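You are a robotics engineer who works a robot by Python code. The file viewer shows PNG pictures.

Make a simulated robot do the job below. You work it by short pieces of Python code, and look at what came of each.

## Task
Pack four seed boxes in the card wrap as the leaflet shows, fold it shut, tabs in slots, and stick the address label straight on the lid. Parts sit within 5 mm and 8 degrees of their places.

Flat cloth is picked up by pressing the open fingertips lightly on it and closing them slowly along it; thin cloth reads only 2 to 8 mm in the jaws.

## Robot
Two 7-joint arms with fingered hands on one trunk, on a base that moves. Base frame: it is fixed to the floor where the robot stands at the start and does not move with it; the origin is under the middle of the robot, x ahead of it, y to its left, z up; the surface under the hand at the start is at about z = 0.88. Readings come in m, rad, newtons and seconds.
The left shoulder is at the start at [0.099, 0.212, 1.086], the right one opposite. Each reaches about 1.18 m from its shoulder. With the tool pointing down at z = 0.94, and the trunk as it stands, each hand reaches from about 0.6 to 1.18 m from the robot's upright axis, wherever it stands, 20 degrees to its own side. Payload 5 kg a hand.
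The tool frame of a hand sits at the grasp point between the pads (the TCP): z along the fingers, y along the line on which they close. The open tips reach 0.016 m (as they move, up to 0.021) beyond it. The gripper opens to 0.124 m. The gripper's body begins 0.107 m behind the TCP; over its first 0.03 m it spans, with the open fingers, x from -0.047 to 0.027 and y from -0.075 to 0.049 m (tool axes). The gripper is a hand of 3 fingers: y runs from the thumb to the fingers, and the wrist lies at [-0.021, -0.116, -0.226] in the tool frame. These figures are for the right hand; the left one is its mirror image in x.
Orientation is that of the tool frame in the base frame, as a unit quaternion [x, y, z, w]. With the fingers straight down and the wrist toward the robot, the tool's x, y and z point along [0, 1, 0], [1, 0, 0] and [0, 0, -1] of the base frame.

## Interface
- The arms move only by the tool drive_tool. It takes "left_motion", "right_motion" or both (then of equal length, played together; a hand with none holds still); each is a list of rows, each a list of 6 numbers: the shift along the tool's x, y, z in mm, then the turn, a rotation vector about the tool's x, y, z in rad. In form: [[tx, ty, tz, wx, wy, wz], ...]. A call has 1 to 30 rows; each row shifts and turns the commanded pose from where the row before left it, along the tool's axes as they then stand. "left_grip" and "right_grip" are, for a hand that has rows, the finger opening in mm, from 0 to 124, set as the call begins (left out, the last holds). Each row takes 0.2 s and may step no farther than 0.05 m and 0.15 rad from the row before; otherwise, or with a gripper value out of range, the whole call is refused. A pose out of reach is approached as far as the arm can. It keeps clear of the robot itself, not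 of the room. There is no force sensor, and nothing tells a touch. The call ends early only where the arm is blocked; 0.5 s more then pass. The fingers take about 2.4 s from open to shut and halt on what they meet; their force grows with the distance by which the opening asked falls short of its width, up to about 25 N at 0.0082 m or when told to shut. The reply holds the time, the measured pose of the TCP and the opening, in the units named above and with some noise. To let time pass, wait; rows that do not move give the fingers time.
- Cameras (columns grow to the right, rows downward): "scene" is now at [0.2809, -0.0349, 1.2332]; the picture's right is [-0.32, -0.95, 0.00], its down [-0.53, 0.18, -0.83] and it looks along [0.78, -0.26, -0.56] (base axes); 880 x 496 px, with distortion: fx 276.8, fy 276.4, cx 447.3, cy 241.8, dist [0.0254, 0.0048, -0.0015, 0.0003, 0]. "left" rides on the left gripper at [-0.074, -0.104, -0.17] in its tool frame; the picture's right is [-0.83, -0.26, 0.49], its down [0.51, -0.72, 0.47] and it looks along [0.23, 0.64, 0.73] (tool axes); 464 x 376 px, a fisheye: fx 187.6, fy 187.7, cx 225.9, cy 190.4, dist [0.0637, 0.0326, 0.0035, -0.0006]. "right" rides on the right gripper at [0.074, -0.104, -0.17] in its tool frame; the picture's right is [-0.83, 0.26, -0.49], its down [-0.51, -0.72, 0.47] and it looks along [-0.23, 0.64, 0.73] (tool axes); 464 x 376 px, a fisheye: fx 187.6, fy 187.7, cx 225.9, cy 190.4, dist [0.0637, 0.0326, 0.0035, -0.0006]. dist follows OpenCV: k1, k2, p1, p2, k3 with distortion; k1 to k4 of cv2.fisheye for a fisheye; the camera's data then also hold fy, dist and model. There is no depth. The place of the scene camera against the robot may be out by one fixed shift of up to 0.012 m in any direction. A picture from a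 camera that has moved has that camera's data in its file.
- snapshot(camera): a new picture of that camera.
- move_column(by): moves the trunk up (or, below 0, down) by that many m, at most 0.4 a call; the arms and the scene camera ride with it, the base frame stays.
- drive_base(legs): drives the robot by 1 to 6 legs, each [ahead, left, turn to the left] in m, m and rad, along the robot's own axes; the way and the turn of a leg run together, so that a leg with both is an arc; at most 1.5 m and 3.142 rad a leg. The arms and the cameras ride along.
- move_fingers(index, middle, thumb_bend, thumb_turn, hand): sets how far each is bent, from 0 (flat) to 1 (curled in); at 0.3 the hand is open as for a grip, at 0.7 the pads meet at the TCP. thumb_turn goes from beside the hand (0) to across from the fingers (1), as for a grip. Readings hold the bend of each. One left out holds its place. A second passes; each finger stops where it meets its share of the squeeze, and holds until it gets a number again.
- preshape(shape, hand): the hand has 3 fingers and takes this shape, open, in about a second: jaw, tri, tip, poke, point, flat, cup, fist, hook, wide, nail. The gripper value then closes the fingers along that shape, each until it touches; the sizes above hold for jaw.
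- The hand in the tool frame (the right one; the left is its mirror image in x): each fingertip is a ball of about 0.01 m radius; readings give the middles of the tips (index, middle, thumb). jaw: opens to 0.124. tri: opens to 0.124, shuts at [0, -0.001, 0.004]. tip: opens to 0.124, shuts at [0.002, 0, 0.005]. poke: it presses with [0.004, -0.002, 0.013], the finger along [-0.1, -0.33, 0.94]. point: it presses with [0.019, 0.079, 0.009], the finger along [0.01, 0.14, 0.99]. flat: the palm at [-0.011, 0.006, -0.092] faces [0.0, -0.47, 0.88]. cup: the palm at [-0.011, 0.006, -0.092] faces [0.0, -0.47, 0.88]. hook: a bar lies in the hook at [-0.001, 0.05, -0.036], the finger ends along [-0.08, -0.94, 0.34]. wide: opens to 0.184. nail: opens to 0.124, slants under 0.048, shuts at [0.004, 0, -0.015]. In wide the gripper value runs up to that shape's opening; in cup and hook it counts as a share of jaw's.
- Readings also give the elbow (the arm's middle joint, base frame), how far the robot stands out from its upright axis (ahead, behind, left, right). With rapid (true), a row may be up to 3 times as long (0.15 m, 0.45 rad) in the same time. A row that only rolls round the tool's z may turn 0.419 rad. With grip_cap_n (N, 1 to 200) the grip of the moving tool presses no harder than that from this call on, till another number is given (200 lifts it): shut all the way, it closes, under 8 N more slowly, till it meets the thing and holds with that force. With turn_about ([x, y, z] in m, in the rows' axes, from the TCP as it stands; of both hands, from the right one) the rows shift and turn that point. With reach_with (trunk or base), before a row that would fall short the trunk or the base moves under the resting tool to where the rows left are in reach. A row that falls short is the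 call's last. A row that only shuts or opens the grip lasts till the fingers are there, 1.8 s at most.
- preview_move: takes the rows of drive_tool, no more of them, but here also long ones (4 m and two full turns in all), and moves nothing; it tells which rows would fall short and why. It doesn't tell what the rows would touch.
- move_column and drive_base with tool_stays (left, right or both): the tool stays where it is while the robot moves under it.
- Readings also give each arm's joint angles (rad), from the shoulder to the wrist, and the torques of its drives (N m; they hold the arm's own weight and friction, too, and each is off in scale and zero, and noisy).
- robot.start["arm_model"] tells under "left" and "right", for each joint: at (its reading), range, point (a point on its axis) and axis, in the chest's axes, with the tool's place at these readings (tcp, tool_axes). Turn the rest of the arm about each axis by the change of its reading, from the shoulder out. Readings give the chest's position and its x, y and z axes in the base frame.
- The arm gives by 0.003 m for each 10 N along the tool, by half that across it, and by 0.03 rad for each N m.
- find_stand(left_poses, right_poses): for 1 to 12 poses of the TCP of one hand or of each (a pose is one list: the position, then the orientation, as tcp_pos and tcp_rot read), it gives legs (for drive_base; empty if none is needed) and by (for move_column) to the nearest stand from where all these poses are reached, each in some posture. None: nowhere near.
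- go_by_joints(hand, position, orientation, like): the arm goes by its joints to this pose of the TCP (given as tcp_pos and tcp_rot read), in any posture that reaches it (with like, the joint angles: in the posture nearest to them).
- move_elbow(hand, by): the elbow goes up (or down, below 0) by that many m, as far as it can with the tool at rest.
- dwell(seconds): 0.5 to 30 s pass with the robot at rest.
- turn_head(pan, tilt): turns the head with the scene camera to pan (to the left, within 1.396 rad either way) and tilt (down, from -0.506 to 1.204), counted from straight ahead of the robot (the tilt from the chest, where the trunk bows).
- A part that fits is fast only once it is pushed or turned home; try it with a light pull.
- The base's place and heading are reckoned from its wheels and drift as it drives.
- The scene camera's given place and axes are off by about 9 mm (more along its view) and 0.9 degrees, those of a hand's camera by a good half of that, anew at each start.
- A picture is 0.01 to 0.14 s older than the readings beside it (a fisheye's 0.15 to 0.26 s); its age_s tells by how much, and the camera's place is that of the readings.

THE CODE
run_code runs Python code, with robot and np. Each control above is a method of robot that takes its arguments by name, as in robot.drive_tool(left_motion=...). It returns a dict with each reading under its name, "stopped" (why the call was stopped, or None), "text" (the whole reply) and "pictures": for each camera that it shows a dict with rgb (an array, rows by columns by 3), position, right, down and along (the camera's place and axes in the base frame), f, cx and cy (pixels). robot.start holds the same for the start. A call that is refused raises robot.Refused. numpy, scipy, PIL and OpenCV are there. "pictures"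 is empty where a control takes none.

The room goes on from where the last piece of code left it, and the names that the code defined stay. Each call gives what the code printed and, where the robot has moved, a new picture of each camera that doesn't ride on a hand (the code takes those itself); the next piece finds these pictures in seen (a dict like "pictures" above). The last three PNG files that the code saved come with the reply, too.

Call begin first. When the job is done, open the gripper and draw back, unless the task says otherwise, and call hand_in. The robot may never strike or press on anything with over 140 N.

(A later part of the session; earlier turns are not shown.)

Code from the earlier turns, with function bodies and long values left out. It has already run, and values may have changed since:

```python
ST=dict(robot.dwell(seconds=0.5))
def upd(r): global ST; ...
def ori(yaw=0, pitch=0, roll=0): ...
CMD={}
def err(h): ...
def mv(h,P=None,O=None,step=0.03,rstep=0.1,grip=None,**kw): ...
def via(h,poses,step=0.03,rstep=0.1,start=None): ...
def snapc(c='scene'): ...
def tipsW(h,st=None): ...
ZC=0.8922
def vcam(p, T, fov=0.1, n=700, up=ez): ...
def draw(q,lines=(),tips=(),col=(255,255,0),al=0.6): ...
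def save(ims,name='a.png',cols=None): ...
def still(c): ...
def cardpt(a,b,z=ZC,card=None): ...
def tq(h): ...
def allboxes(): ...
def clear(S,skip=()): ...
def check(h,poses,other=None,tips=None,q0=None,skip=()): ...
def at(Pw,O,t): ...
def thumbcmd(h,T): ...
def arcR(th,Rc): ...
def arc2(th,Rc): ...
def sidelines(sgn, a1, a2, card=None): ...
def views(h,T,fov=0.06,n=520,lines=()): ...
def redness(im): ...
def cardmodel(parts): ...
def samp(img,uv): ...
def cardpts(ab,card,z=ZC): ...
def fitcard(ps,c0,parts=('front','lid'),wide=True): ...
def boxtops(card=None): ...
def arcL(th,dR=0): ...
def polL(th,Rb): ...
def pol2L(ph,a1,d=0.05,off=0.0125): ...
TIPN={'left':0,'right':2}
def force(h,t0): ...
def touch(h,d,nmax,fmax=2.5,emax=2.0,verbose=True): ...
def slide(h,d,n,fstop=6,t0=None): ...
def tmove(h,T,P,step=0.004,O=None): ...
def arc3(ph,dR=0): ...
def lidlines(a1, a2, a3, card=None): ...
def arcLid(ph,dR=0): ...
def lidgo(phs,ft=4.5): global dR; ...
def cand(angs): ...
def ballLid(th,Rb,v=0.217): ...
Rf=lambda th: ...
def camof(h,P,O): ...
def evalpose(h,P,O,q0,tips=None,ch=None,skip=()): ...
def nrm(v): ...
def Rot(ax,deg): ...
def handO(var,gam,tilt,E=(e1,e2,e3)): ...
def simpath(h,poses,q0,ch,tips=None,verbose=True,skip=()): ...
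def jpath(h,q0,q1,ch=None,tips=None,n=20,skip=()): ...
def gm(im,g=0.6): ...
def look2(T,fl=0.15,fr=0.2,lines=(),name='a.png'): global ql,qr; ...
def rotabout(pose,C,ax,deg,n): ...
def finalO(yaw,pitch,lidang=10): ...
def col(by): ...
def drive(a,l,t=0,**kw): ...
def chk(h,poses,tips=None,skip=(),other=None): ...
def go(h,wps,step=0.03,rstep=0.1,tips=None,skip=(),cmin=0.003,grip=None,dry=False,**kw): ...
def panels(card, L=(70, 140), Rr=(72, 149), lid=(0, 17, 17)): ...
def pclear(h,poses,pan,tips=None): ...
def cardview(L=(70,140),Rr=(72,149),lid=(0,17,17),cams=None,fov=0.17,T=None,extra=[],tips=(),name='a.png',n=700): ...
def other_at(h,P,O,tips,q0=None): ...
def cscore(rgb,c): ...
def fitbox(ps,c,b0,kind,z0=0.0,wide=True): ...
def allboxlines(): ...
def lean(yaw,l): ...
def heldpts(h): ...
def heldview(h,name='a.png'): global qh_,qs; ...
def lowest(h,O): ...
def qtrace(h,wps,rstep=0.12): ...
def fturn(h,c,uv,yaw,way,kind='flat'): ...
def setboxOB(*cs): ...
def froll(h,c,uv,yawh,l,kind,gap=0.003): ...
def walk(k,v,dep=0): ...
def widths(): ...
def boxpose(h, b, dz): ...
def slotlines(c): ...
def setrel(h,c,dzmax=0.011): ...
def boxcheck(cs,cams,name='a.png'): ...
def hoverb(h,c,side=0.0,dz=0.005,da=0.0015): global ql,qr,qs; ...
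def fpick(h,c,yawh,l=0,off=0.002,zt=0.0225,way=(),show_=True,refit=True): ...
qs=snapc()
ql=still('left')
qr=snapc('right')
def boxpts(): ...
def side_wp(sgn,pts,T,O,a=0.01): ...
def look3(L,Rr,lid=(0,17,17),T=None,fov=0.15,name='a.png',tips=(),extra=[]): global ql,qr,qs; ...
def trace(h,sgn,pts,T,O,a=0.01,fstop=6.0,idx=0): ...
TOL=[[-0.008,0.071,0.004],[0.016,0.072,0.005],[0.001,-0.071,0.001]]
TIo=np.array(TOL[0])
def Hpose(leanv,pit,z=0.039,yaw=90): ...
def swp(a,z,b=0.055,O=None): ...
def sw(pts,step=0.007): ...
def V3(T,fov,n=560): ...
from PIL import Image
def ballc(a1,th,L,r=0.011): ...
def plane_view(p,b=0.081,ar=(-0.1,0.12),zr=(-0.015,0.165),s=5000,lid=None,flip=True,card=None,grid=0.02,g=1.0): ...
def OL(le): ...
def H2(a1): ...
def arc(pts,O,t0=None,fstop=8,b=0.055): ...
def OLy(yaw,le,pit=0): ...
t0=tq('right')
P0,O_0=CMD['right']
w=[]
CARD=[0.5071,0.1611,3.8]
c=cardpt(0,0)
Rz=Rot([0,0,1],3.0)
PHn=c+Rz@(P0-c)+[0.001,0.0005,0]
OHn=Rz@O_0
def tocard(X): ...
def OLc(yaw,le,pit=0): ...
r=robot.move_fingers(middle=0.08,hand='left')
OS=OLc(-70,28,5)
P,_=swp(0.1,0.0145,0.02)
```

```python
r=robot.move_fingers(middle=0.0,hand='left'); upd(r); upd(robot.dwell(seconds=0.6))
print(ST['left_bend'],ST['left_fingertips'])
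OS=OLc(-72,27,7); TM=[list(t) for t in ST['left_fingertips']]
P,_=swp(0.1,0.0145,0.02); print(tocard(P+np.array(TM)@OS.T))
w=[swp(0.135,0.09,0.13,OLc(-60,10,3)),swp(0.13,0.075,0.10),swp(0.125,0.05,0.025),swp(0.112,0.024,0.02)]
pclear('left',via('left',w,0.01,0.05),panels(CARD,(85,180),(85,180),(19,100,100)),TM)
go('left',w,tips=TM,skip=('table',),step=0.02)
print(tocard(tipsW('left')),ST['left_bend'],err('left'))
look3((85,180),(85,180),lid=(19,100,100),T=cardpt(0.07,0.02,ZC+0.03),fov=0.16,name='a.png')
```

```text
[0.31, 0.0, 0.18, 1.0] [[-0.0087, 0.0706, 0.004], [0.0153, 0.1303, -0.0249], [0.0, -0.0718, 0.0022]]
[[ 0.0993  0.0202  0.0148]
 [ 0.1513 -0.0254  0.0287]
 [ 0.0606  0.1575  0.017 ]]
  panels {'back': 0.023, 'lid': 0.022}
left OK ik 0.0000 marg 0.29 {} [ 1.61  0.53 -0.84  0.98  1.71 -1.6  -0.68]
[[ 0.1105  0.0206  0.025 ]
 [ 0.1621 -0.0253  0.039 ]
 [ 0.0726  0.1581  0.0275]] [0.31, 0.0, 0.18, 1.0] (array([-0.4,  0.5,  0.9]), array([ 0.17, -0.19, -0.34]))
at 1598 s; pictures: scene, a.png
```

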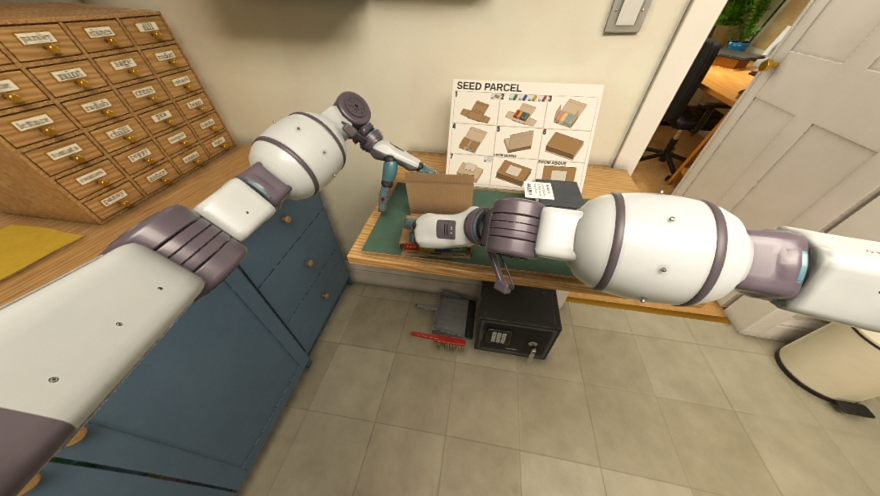

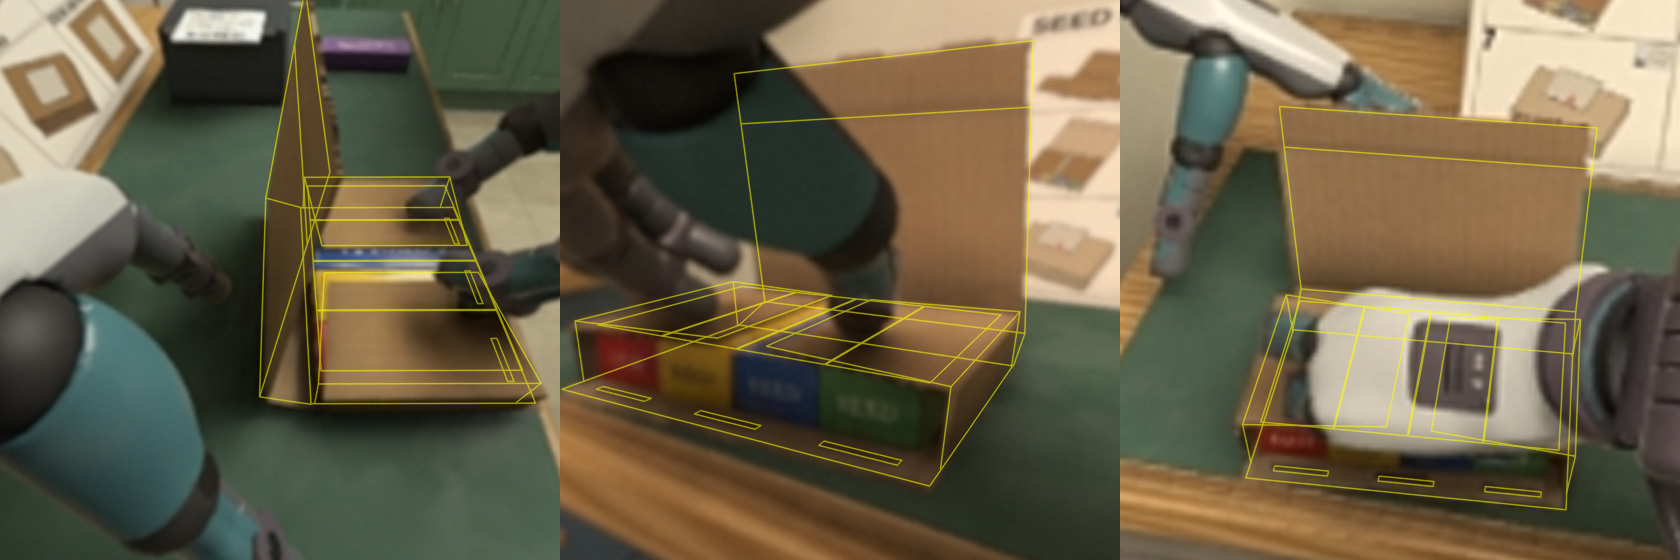

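```python
TIPN['left']=0
mv('left',*swp(0.106,0.019,0.02))
print(touch('left',[0,0,-0.0013],8,fmax=2.0))
print(tocard(tipsW('left')),tocard(CMD['left'][0]+OS@np.array(TIo)))
```

```text
[0.6099 0.1879 0.9099] e [ 0.  -1.4  0.3] F [-0.  -0.7 -0.4] [0.31, 0.0, 0.18, 1.0]
[0.6079 0.1879 0.9099] e [-2.1 -1.4  1.6] F [-0.1 -1.1 -0.6] [0.31, 0.0, 0.18, 1.0]
[0.6095 0.1889 0.9066] e [-0.4 -0.5 -0.4] F [0.  0.  0.2] [0.31, 0.0, 0.18, 1.0]
[0.6101 0.1877 0.906 ] e [ 0.2 -1.7  0.3] F [-0.2 -0.8 -0. ] [0.31, 0.0, 0.18, 1.0]
[0.6095 0.1876 0.9053] e [-0.4 -1.7  0.9] F [-0.1 -0.3 -0. ] [0.31, 0.0, 0.18, 1.0]
[0.6094 0.1884 0.9036] e [-0.5 -0.9  0.5] F [-0.1 -0.4  0. ] [0.31, 0.0, 0.18, 1.0]
[0.6087 0.1884 0.902 ] e [-1.3 -0.9  0.2] F [-0.1 -0.4  0. ] [0.31, 0.0, 0.18, 1.0]
[0.61   0.1892 0.9007] e [ 0.  -0.2  0.2] F [ 0.1 -1.  -0.3] [0.31, 0.0, 0.18, 1.0]
False
[[ 0.1046  0.0212  0.0085]
 [ 0.1563 -0.0247  0.0225]
 [ 0.0666  0.1587  0.0107]] [0.106  0.02   0.0073]
at 1604 s; pictures: scene
```

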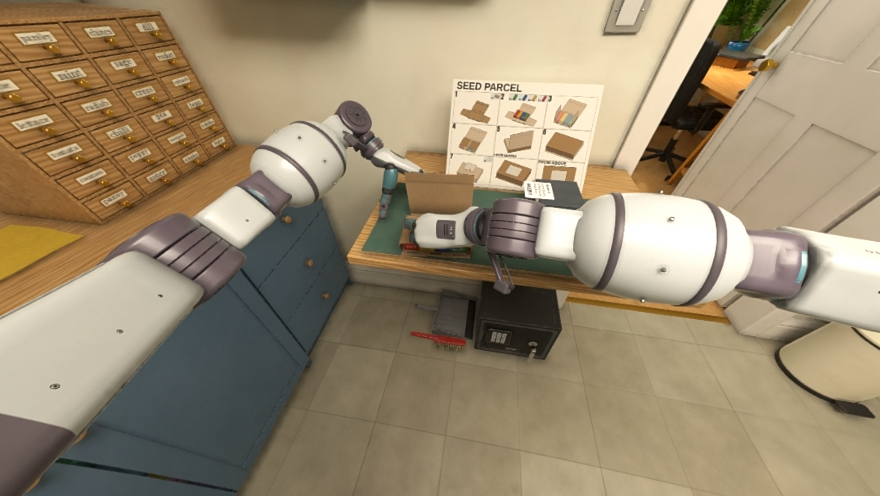

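```python
print(touch('left',[0,0,-0.0008],6,fmax=1.5))
print(tocard(tipsW('left')),tocard(CMD['left'][0]+OS@np.array(TIo)))
ql=still('left'); qs=snapc()
save([gm(vcam(ql,tipsW('left')[0],0.06,600),0.6) if False else draw(vcam(ql,tipsW('left')[0],0.07,600),[],('left',)),draw(vcam(qs,tipsW('left')[2],0.07,600),[],('left',))],'a.png',2)
```

```text
[0.6101 0.1891 0.8992] e [ 1.1  0.4 -0.6] F [-0.4  0.3  1.2] [0.31, 0.0, 0.18, 1.0]
[0.61  0.189 0.899] e [1.  0.3 0.1] F [-0.1  0.3  1.9] [0.31, 0.0, 0.18, 1.0]
[0.6099 0.189  0.8989] e [0.9 0.3 0.8] F [0.3 0.8 3.8] [0.3, 0.0, 0.18, 1.0]
True
[[ 0.1044  0.021   0.0067]
 [ 0.1562 -0.0248  0.0209]
 [ 0.0665  0.1585  0.0086]] [0.106  0.02   0.0041]
at 1606 s; pictures: scene, a.png
```

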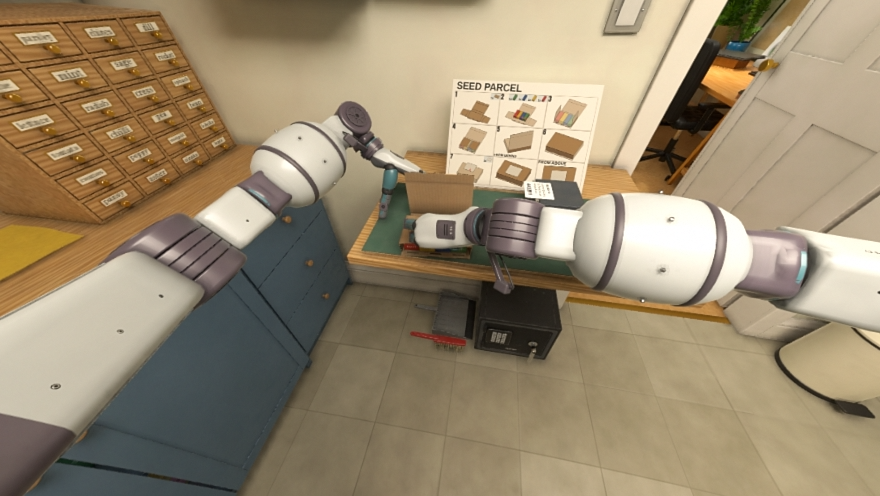

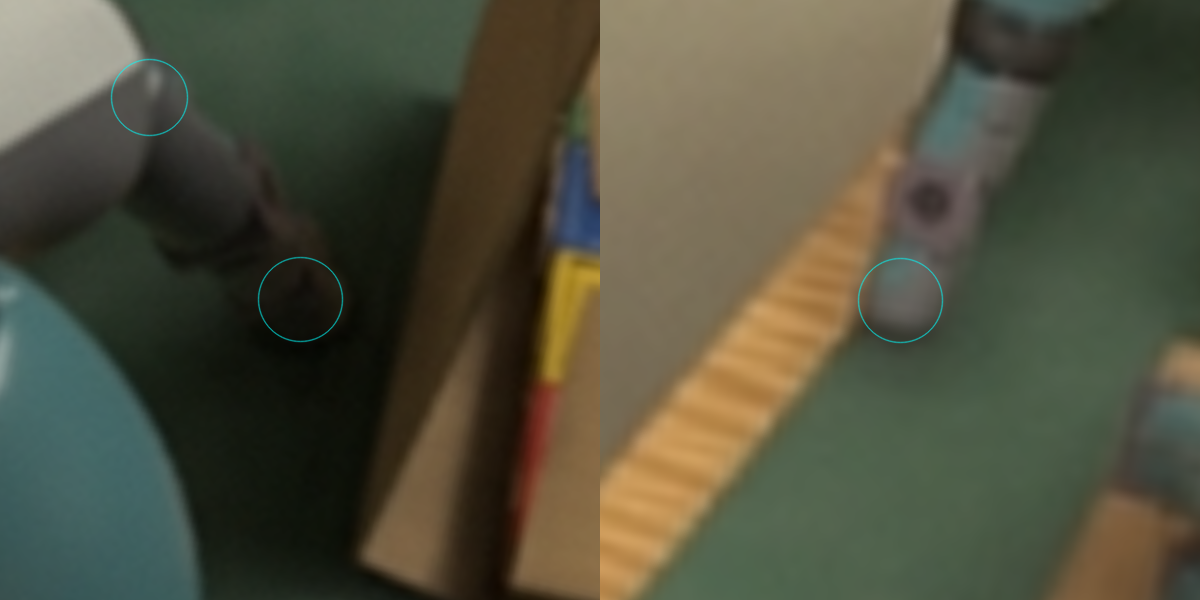

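```python
mv('left',*swp(0.104,0.0075,0.02)); mv('left',*swp(0.099,0.0075,0.02)); print(tocard(tipsW('left'))[0])
t0=tq('left')
def zfor(a):
    c=np.clip((a-0.0125-0.054)/0.0285,-1,1); return max(0.0075,0.0285*np.sqrt(1-c*c)-0.0055)
for a in np.arange(0.0965,0.0805,-0.0013):
    mv('left',*swp(a,zfor(a),0.02)); f=force('left',t0)
    print(round(a,4),round(zfor(a),4),tocard(tipsW('left'))[0],'F',f.round(1),ST['left_bend'][0])
    if np.linalg.norm(f[:2])>6.5: print('force stop'); break
look3((85,180),(85,180),lid=(55,136,136),T=cardpt(0.03,0.02,ZC+0.04),fov=0.18,name='b.png')
im=plane_view(ql,lid=(55,136,136),g=0.7); Image.fromarray(im).save('a.png')
```

```text
[0.096  0.0206 0.0086]
0.0965 0.0075 [0.0943 0.0201 0.008 ] F [-0.1 -0.8 -1. ] 0.31
0.0952 0.0075 [0.0938 0.0201 0.008 ] F [-0.4 -0.1 -0.3] 0.3
0.0939 0.0075 [0.0915 0.0212 0.0099] F [-0.7 -0.2 -0.2] 0.31
0.0926 0.0075 [0.0907 0.0209 0.009 ] F [-0.1 -0.2 -0.4] 0.31
0.0913 0.0085 [0.0889 0.0218 0.0094] F [-0.3 -0.2 -0.2] 0.31
0.09 0.0106 [0.0872 0.0204 0.0105] F [-0.3 -0.9 -0.7] 0.3
0.0887 0.0124 [0.087  0.021  0.0134] F [ 0.  -0.4 -0.6] 0.3
0.0874 0.0139 [0.0864 0.0198 0.0159] F [ 0.7 -0.4 -0.8] 0.3
0.0861 0.0152 [0.0848 0.0199 0.0177] F [ 0.8 -0.4 -0.6] 0.3
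0.0848 0.0163 [0.0845 0.0195 0.017 ] F [ 1.  -0.4 -1. ] 0.3
0.0835 0.0174 [0.0841 0.0202 0.0192] F [ 1.6 -0.2 -0.8] 0.3
0.0822 0.0183 [0.0816 0.0197 0.0194] F [ 2.1 -0.5 -1. ] 0.3
0.0809 0.0191 [0.0822 0.0205 0.0198] F [ 2.4 -0.5 -0.9] 0.3
at 1615 s; pictures: scene, b.png, a.png
```

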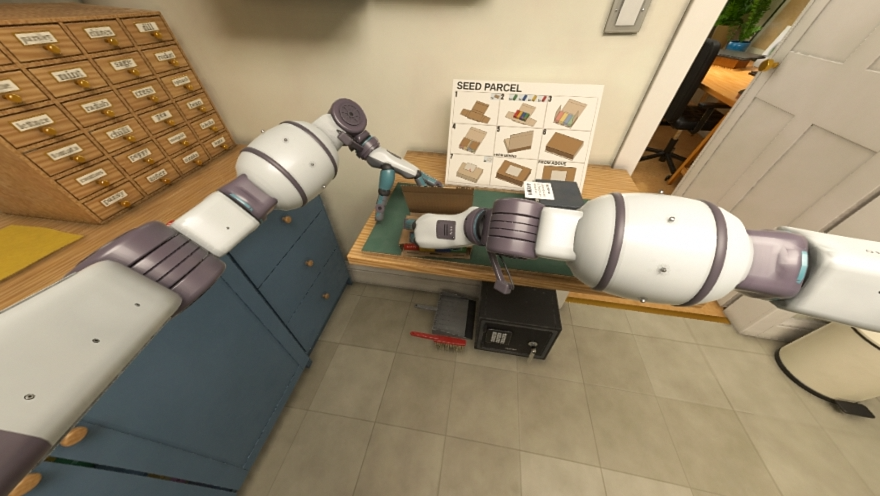

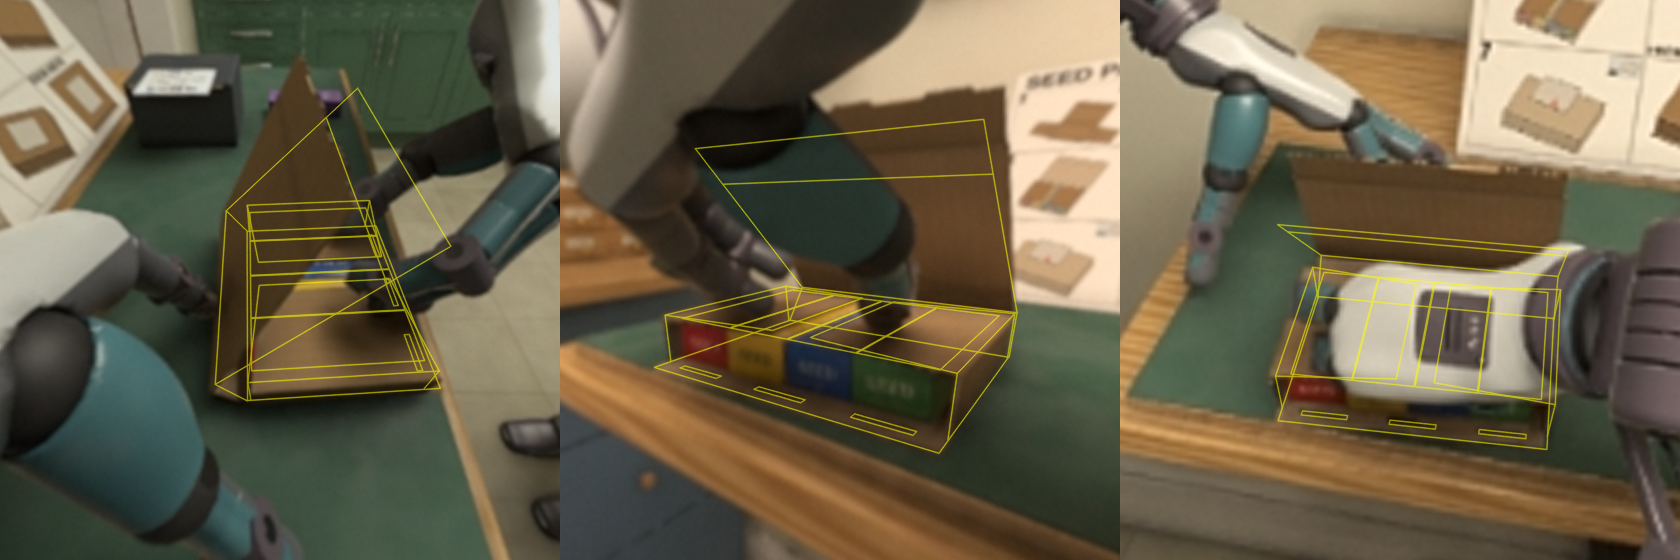

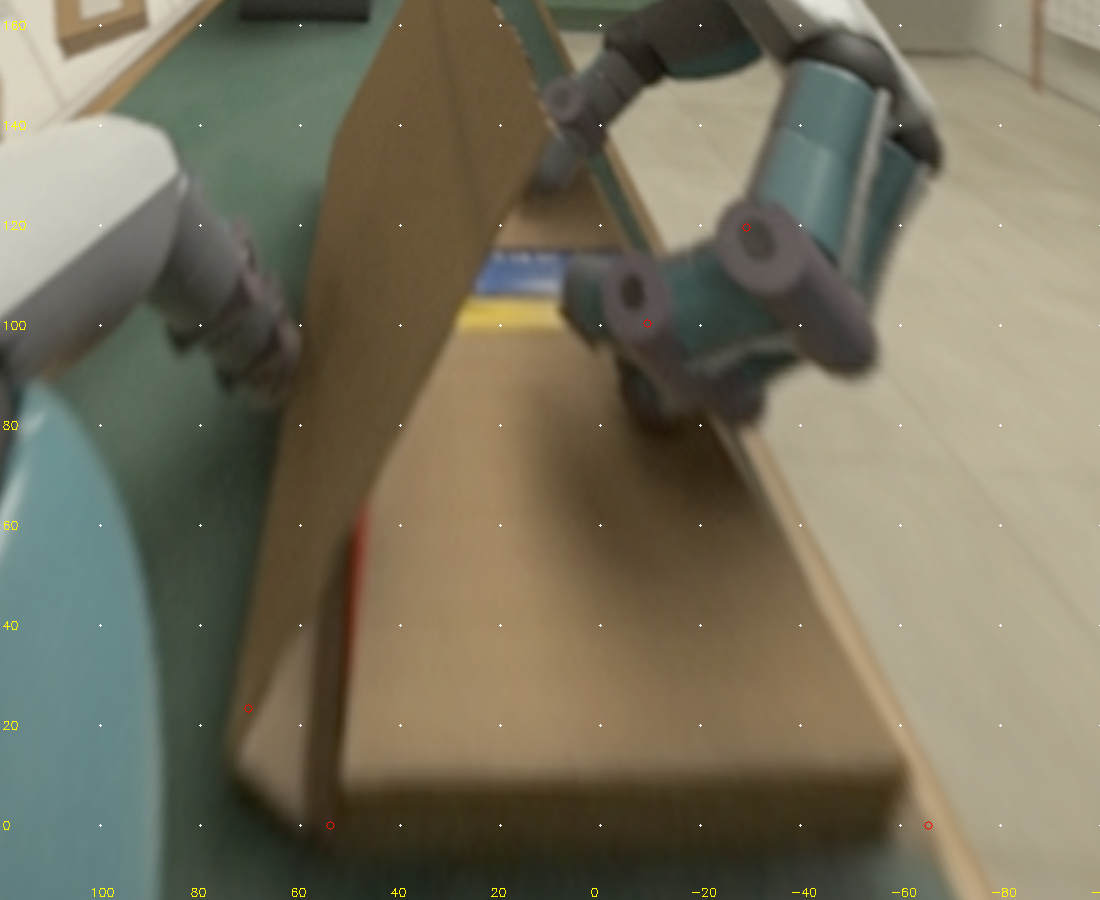

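```python
for a,z in [(0.0797,0.018),(0.0782,0.0178),(0.0767,0.018),(0.075,0.0183),(0.0733,0.0187),(0.0716,0.019),(0.070,0.0193)]:
    mv('left',*swp(a,z,0.02)); f=force('left',t0)
    print(round(a,4),tocard(tipsW('left'))[0],'F',f.round(1),ST['left_bend'][0])
    if np.linalg.norm(f[:2])>6.5: print('force stop'); break
look3((85,180),(85,180),lid=(68,145,145),T=cardpt(0.01,0.02,ZC+0.04),fov=0.18,name='b.png')
im=plane_view(ql,lid=(68,145,145),g=0.7); Image.fromarray(im).save('a.png')
```

```text
0.0797 [0.0817 0.0198 0.0209] F [ 2.8 -0.4 -0.1] 0.3
0.0782 [0.0815 0.0191 0.0209] F [ 3.4 -0.1  0.4] 0.29
0.0767 [0.0795 0.0184 0.0214] F [3.8 0.2 0.8] 0.29
0.075 [0.0789 0.0189 0.0217] F [4.2 0.1 1. ] 0.29
0.0733 [0.0752 0.0176 0.0225] F [4.4 0.3 1.7] 0.29
0.0716 [0.0752 0.0184 0.022 ] F [ 3.9 -0.3  0.9] 0.29
0.07 [0.0714 0.0176 0.0246] F [ 3.5 -0.8  1. ] 0.29
at 1620 s; pictures: scene, b.png, a.png
```

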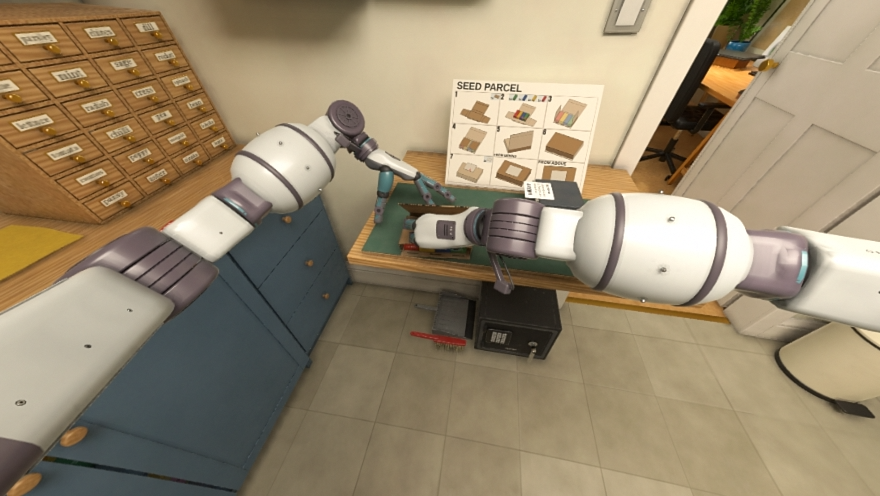

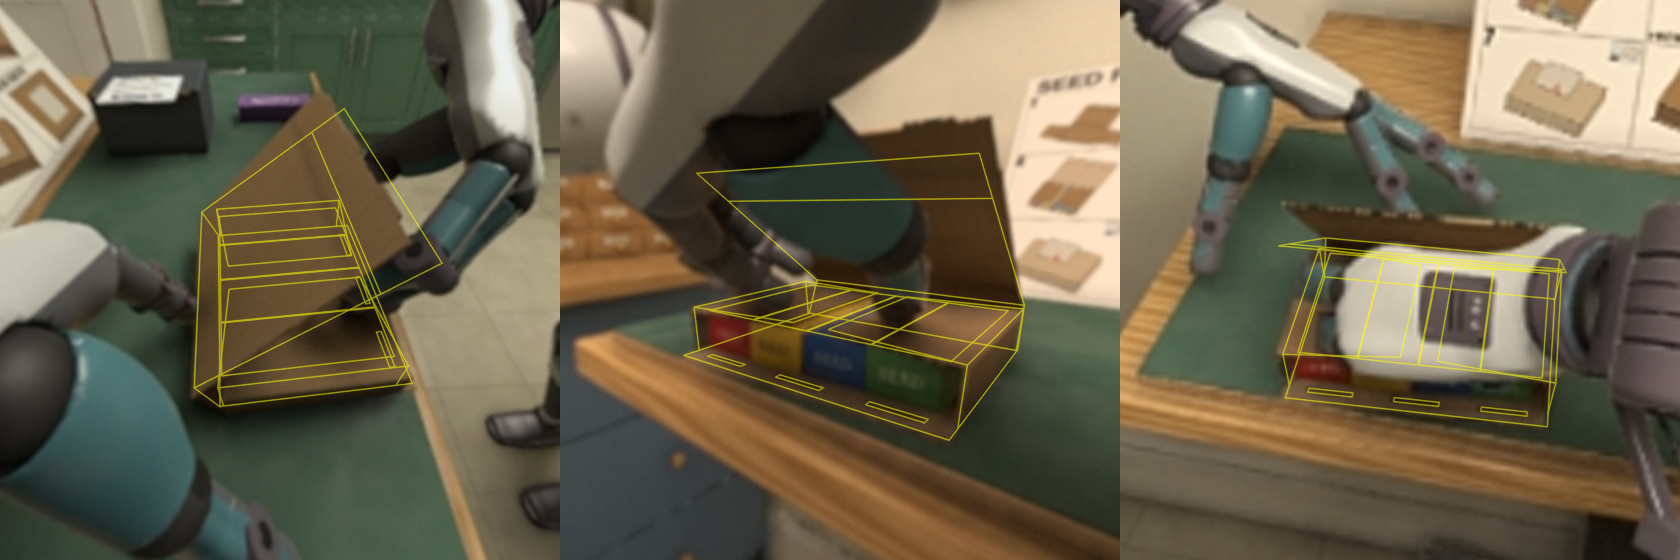

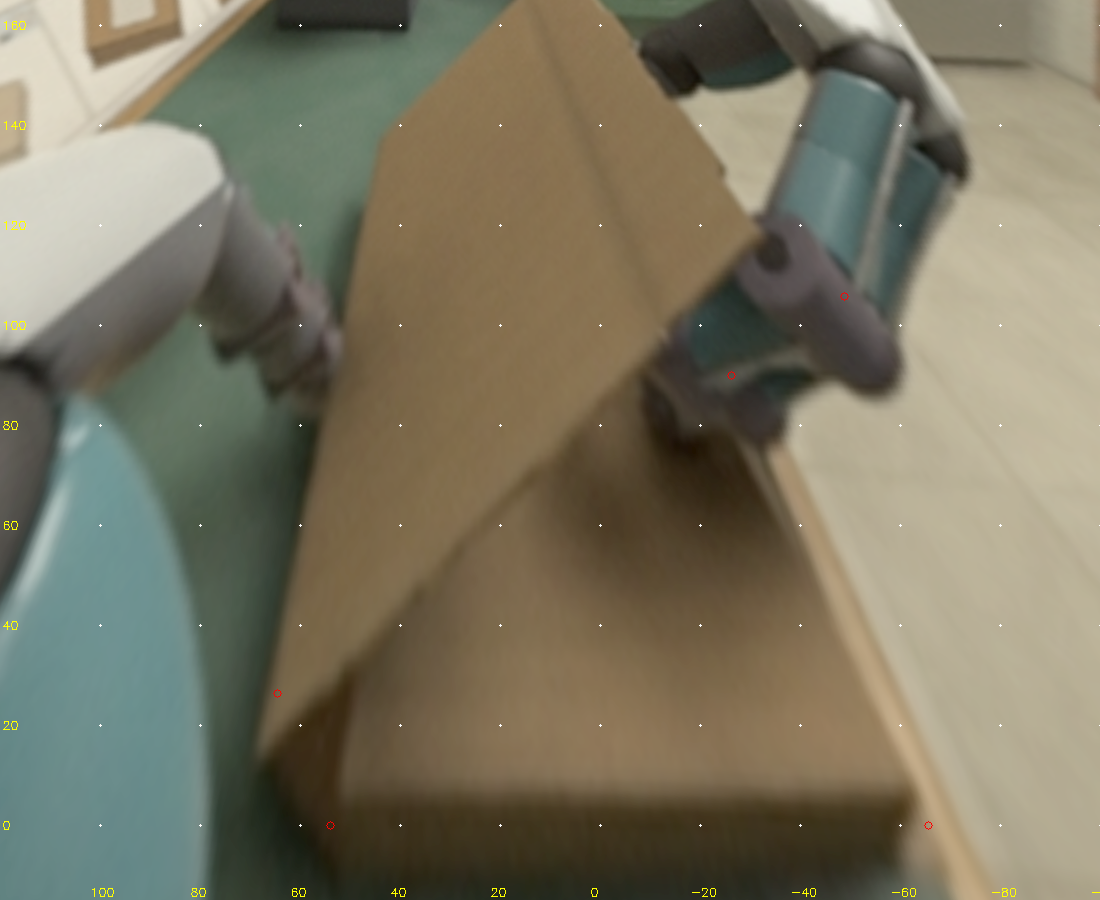

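```python
for a,z in [(0.0683,0.0195),(0.0666,0.0197),(0.065,0.020),(0.0634,0.0203),(0.0618,0.0205)]:
    mv('left',*swp(a,z,0.02)); f=force('left',t0)
    print(round(a,4),tocard(tipsW('left'))[0],'F',f.round(1),ST['left_bend'][0],err('right')[0])
    if np.linalg.norm(f[:2])>6.: print('force stop'); break
look3((85,180),(85,180),lid=(78,147,147),T=cardpt(0.01,0.02,ZC+0.04),fov=0.18,name='b.png')
im=plane_view(ql,lid=(78,147,147),g=0.7); Image.fromarray(im).save('a.png')
```

```text
0.0683 [0.0699 0.0186 0.0219] F [ 3.2 -0.9  0.7] 0.29 [-2.2 -0.   5.2]
0.0666 [0.0692 0.0193 0.0236] F [ 3.  -0.6  0.8] 0.29 [-2.2 -0.   5.2]
0.065 [0.0672 0.0196 0.0228] F [ 2.6 -0.7  0.4] 0.29 [-2.5 -0.1  5.7]
0.0634 [0.0658 0.0187 0.0225] F [ 2.6 -0.5  0.7] 0.29 [-2.4 -0.1  5.3]
0.0618 [0.0649 0.0187 0.0241] F [ 2.8 -1.   0.1] 0.29 [-2.4  0.   5.2]
at 1623 s; pictures: scene, b.png, a.png
```

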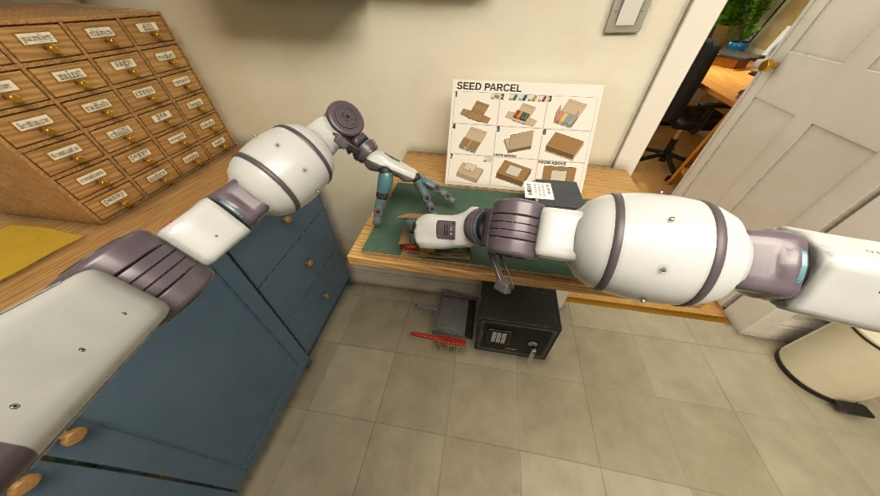

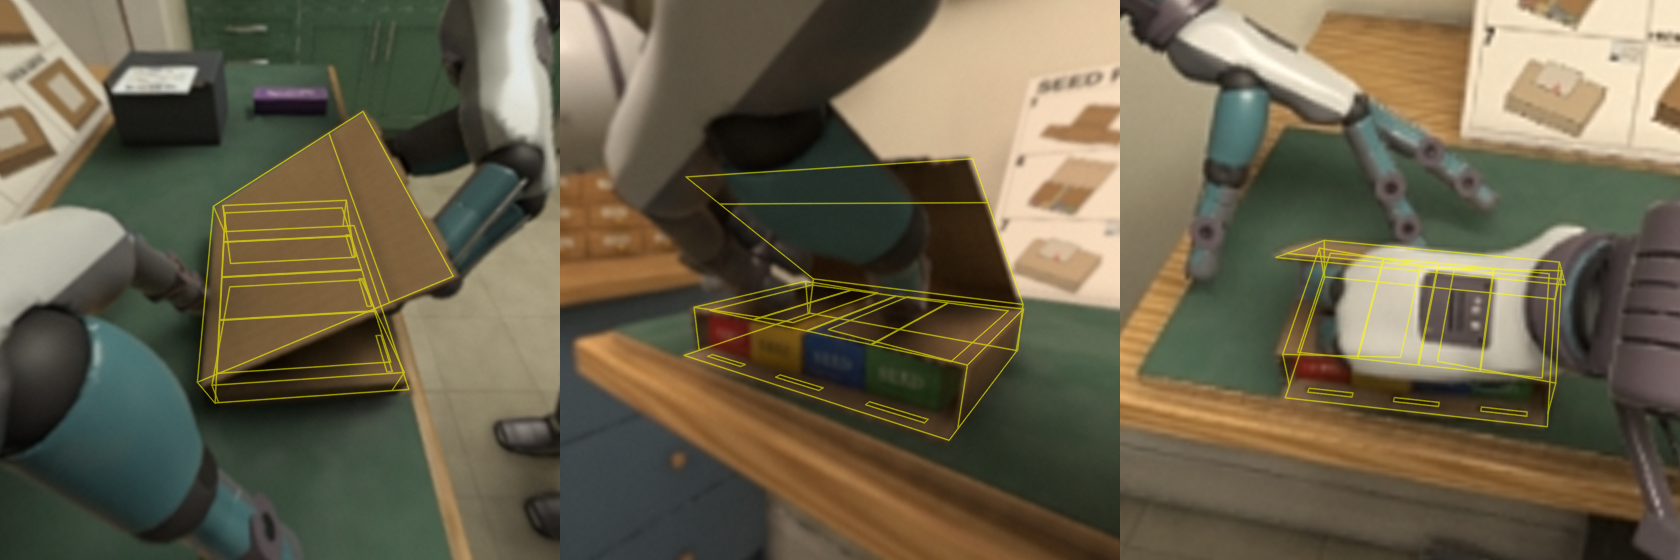

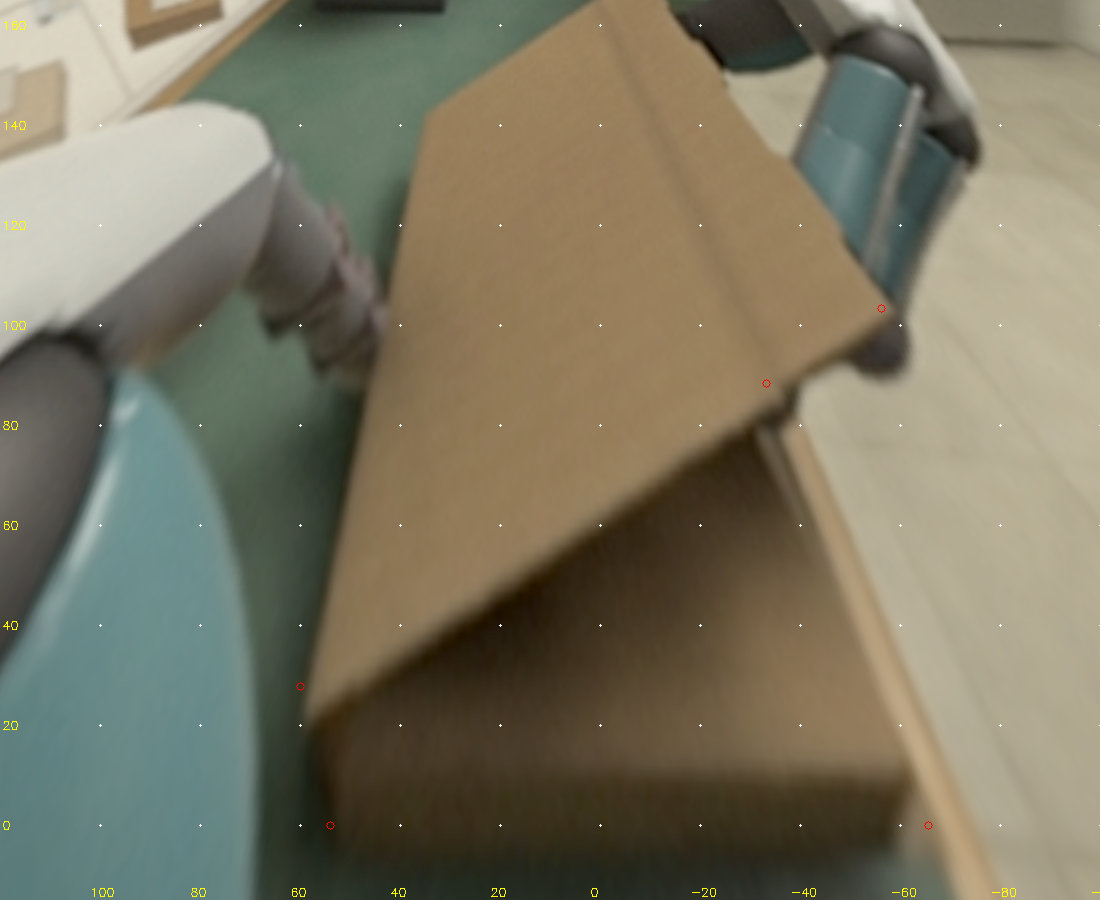

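```python
for a in np.arange(0.0603,0.0505,-0.0012):
    mv('left',*swp(a,0.0205,0.02)); f=force('left',t0)
    print(round(a,4),tocard(tipsW('left'))[0],'F',f.round(1),ST['left_bend'][0],err('right')[0])
    if np.linalg.norm(f[:2])>4.8: print('force stop'); break
look3((85,180),(85,180),lid=(92,146,146),T=cardpt(0.01,0.02,ZC+0.04),fov=0.18,name='b.png')
im=plane_view(ql,lid=(92,146,146),g=0.7); Image.fromarray(im).save('a.png')
```

```text
0.0603 [0.0635 0.0191 0.0229] F [ 3.1 -0.9  0.6] 0.29 [-2.4  0.   5.2]
0.0591 [0.0629 0.0177 0.0251] F [ 3.2 -0.7  1.2] 0.29 [-2.2 -0.   5.3]
0.0579 [0.0615 0.0194 0.0245] F [ 3.6 -0.5  1.8] 0.29 [-2.2  0.1  5.3]
0.0567 [0.0594 0.0193 0.0248] F [3.6 0.  1.6] 0.29 [-2.2  0.1  5.3]
0.0555 [0.0582 0.0189 0.0249] F [ 4.1 -0.7  1.8] 0.29 [-2.2  0.1  5.3]
0.0543 [0.0577 0.0193 0.0238] F [ 4.4 -0.7  1. ] 0.29 [-3.   0.9  5.2]
0.0531 [0.0592 0.0192 0.0233] F [ 5.4 -0.   1.8] 0.29 [-2.8  0.9  5.2]
force stop
at 1627 s; pictures: scene, b.png, a.png
```

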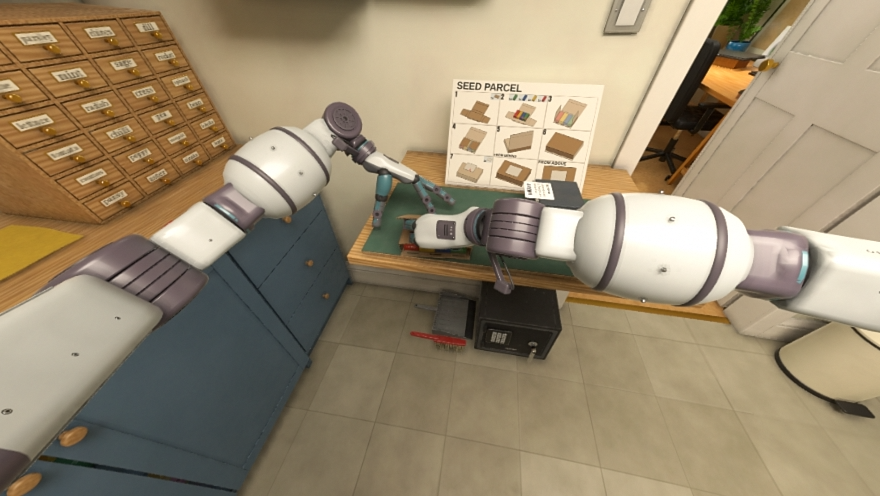

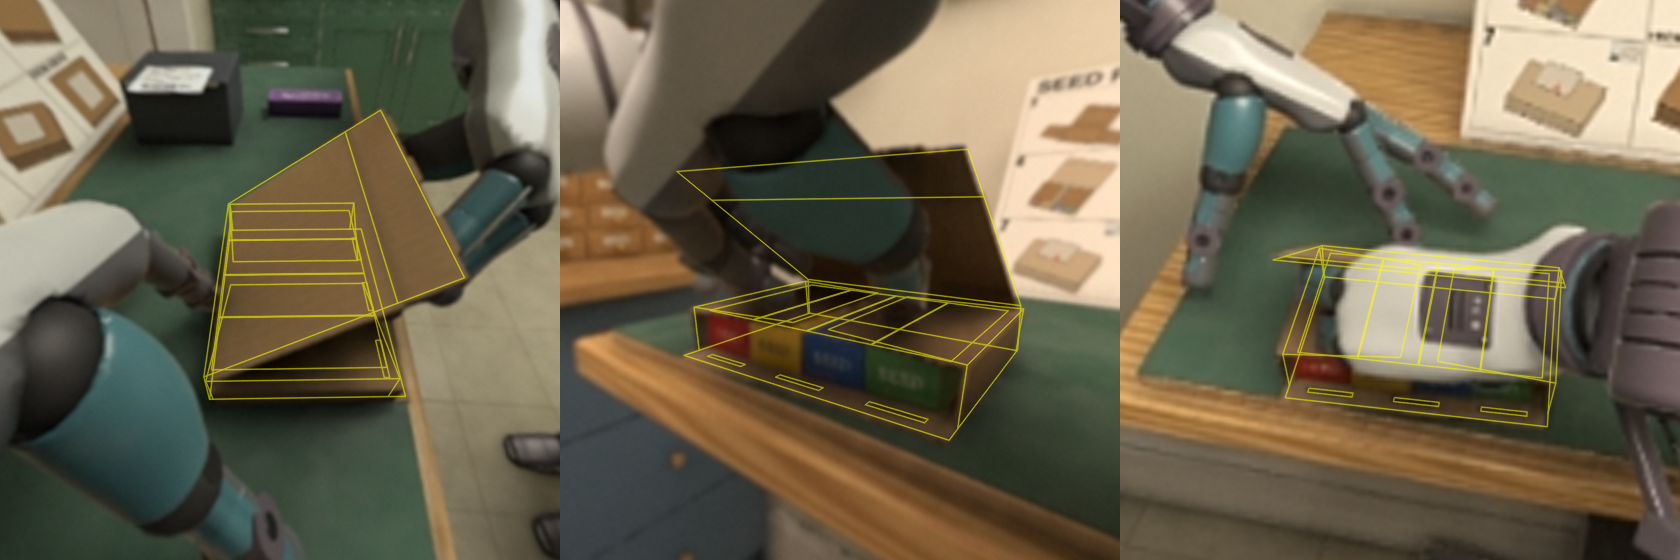

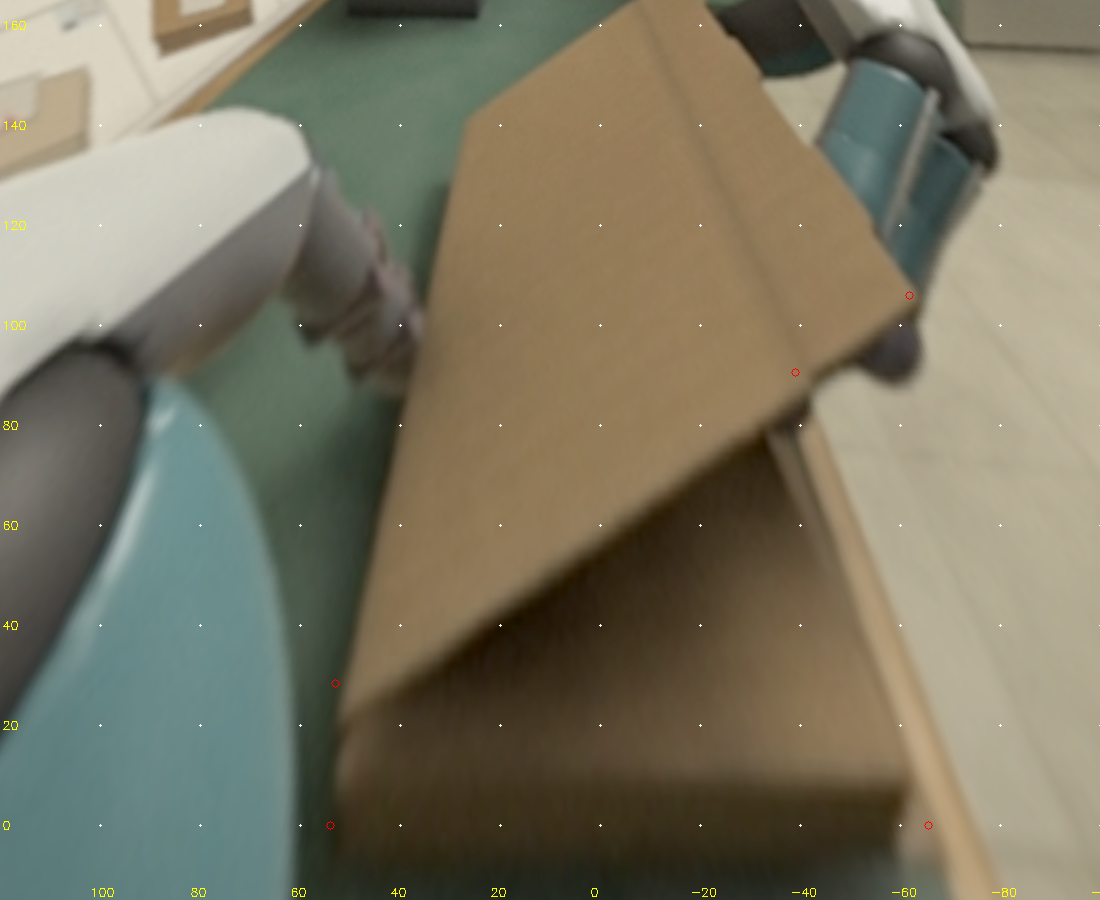

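```python
mv('left',*swp(0.0545,0.0205,0.02)); upd(robot.dwell(seconds=8))
go('left',[swp(0.066,0.021,0.02),swp(0.085,0.022,0.02),swp(0.10,0.035,0.03)],tips=TM,step=0.005,skip=('table',))
look3((85,180),(85,180),lid=(72,138,138),T=cardpt(0.01,0.02,ZC+0.04),fov=0.18,name='b.png')
im=plane_view(ql,lid=(72,138,138),g=0.7); Image.fromarray(im).save('a.png')
```

```text
left OK ik 0.0001 marg 0.39 {} [ 1.6   0.57 -0.82  1.04  1.72 -1.61 -0.65]
at 1639 s; pictures: scene, b.png, a.png
```

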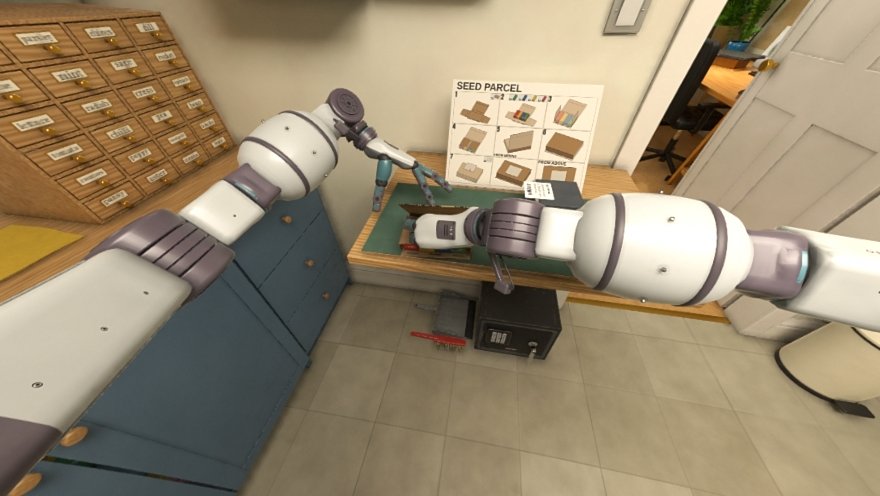

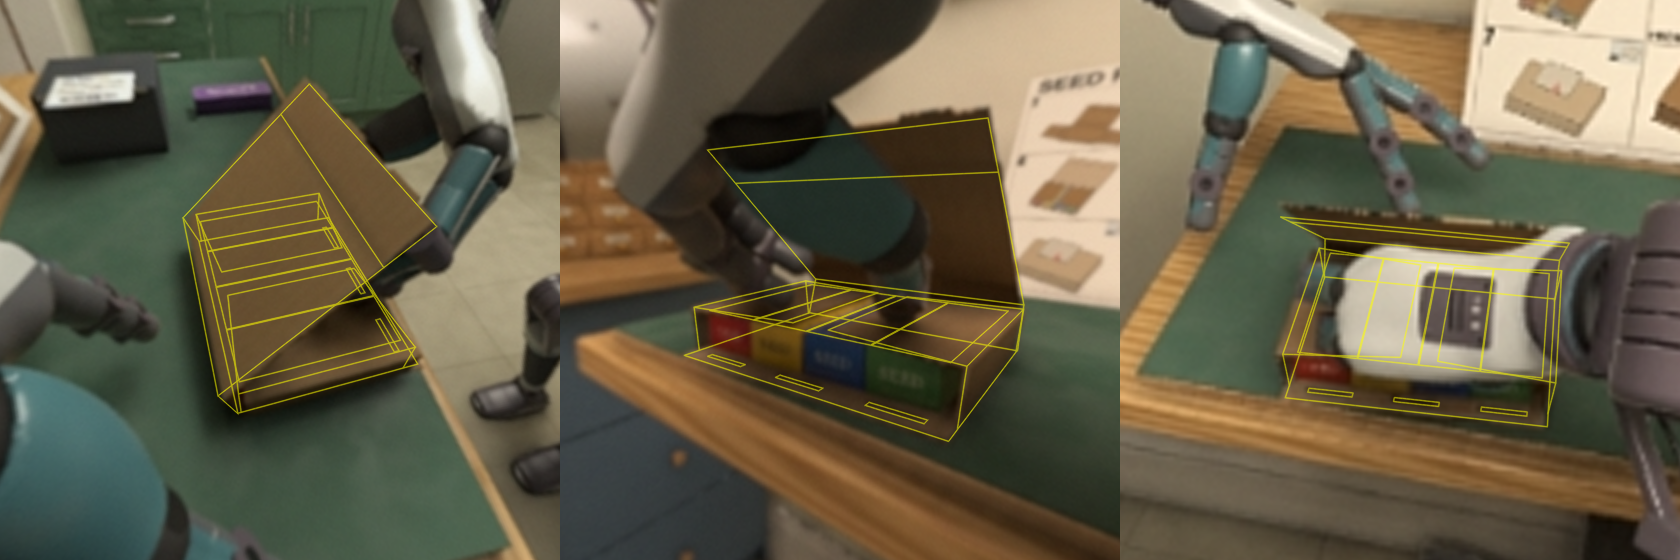

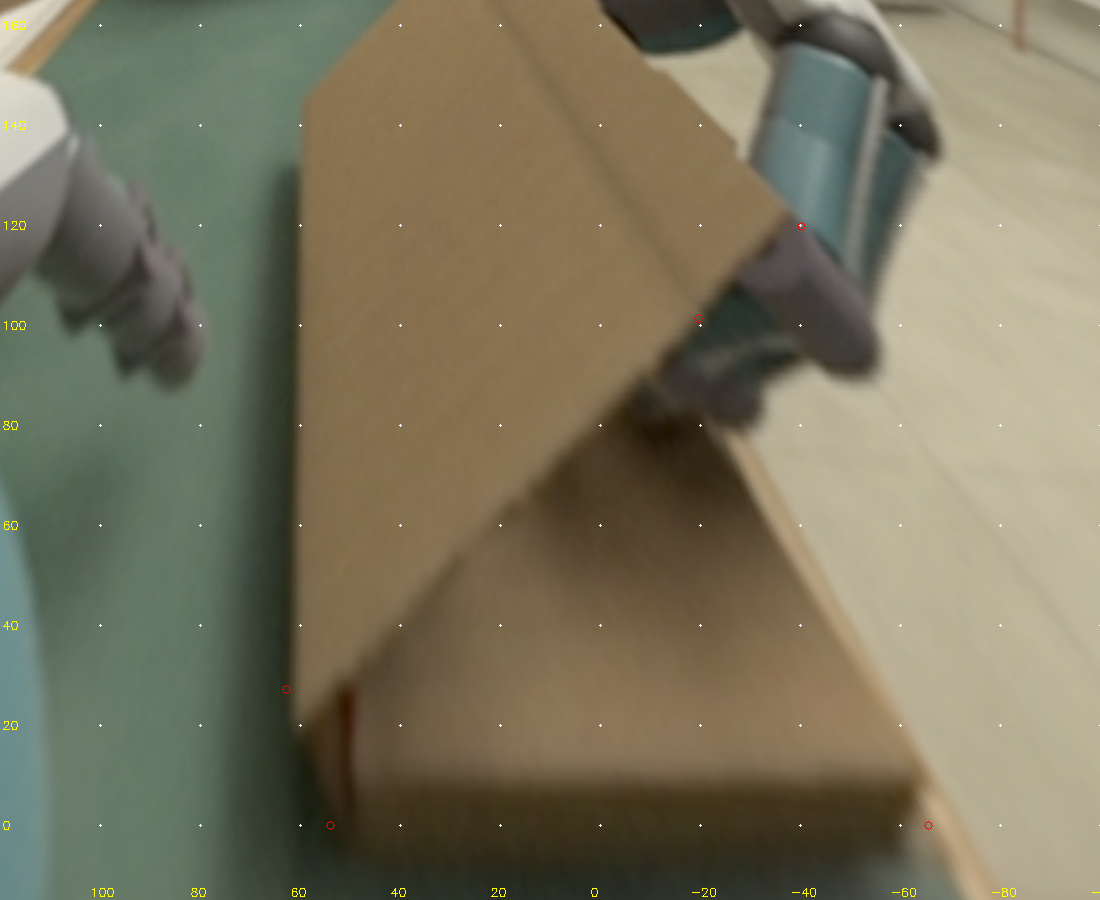

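```python
P0,O_0=CMD['right']; ca=cardpt(1,0)-cardpt(0,0); cb=cardpt(0,1)-cardpt(0,0); cz=np.array([0,0,1.])
w=[(P0+a*ca+z*cz,O_0) for a,z in ((0,0.006),(-0.002,0.013),(-0.008,0.022),(-0.02,0.03),(-0.045,0.034),(-0.075,0.034))]
pclear('right',via('right',w,0.005,0.05),{k:v for k,v in panels(CARD,(73,152),(73,152),(68,135,135)).items() if k in('lid','front')},ST['right_fingertips'])
go('right',w,tips=ST['right_fingertips'],step=0.005,skip=('table',))
look3((73,152),(73,152),lid=(68,135,135),T=cardpt(0.0,0.0,ZC+0.04),fov=0.18,name='b.png')
im=plane_view(ql,lid=(68,135,135),g=0.7); Image.fromarray(im).save('a.png')
for ps in ([qr],[qs],[qr,qs]):
    print(fitcard(ps,CARD,parts=('front',),wide=False))
```

```text
panels {'lid': 0.019, 'front': 0.02}
right OK ik 0.0000 marg 0.29 {} [ 1.82  0.69 -1.59  2.23  0.49 -0.74 -0.06]
[0.5055, 0.1604, 3.196]
[0.4996, 0.1567, 8.32]
[0.5044, 0.1609, 4.0841]
at 1645 s; pictures: scene, b.png, a.png
```

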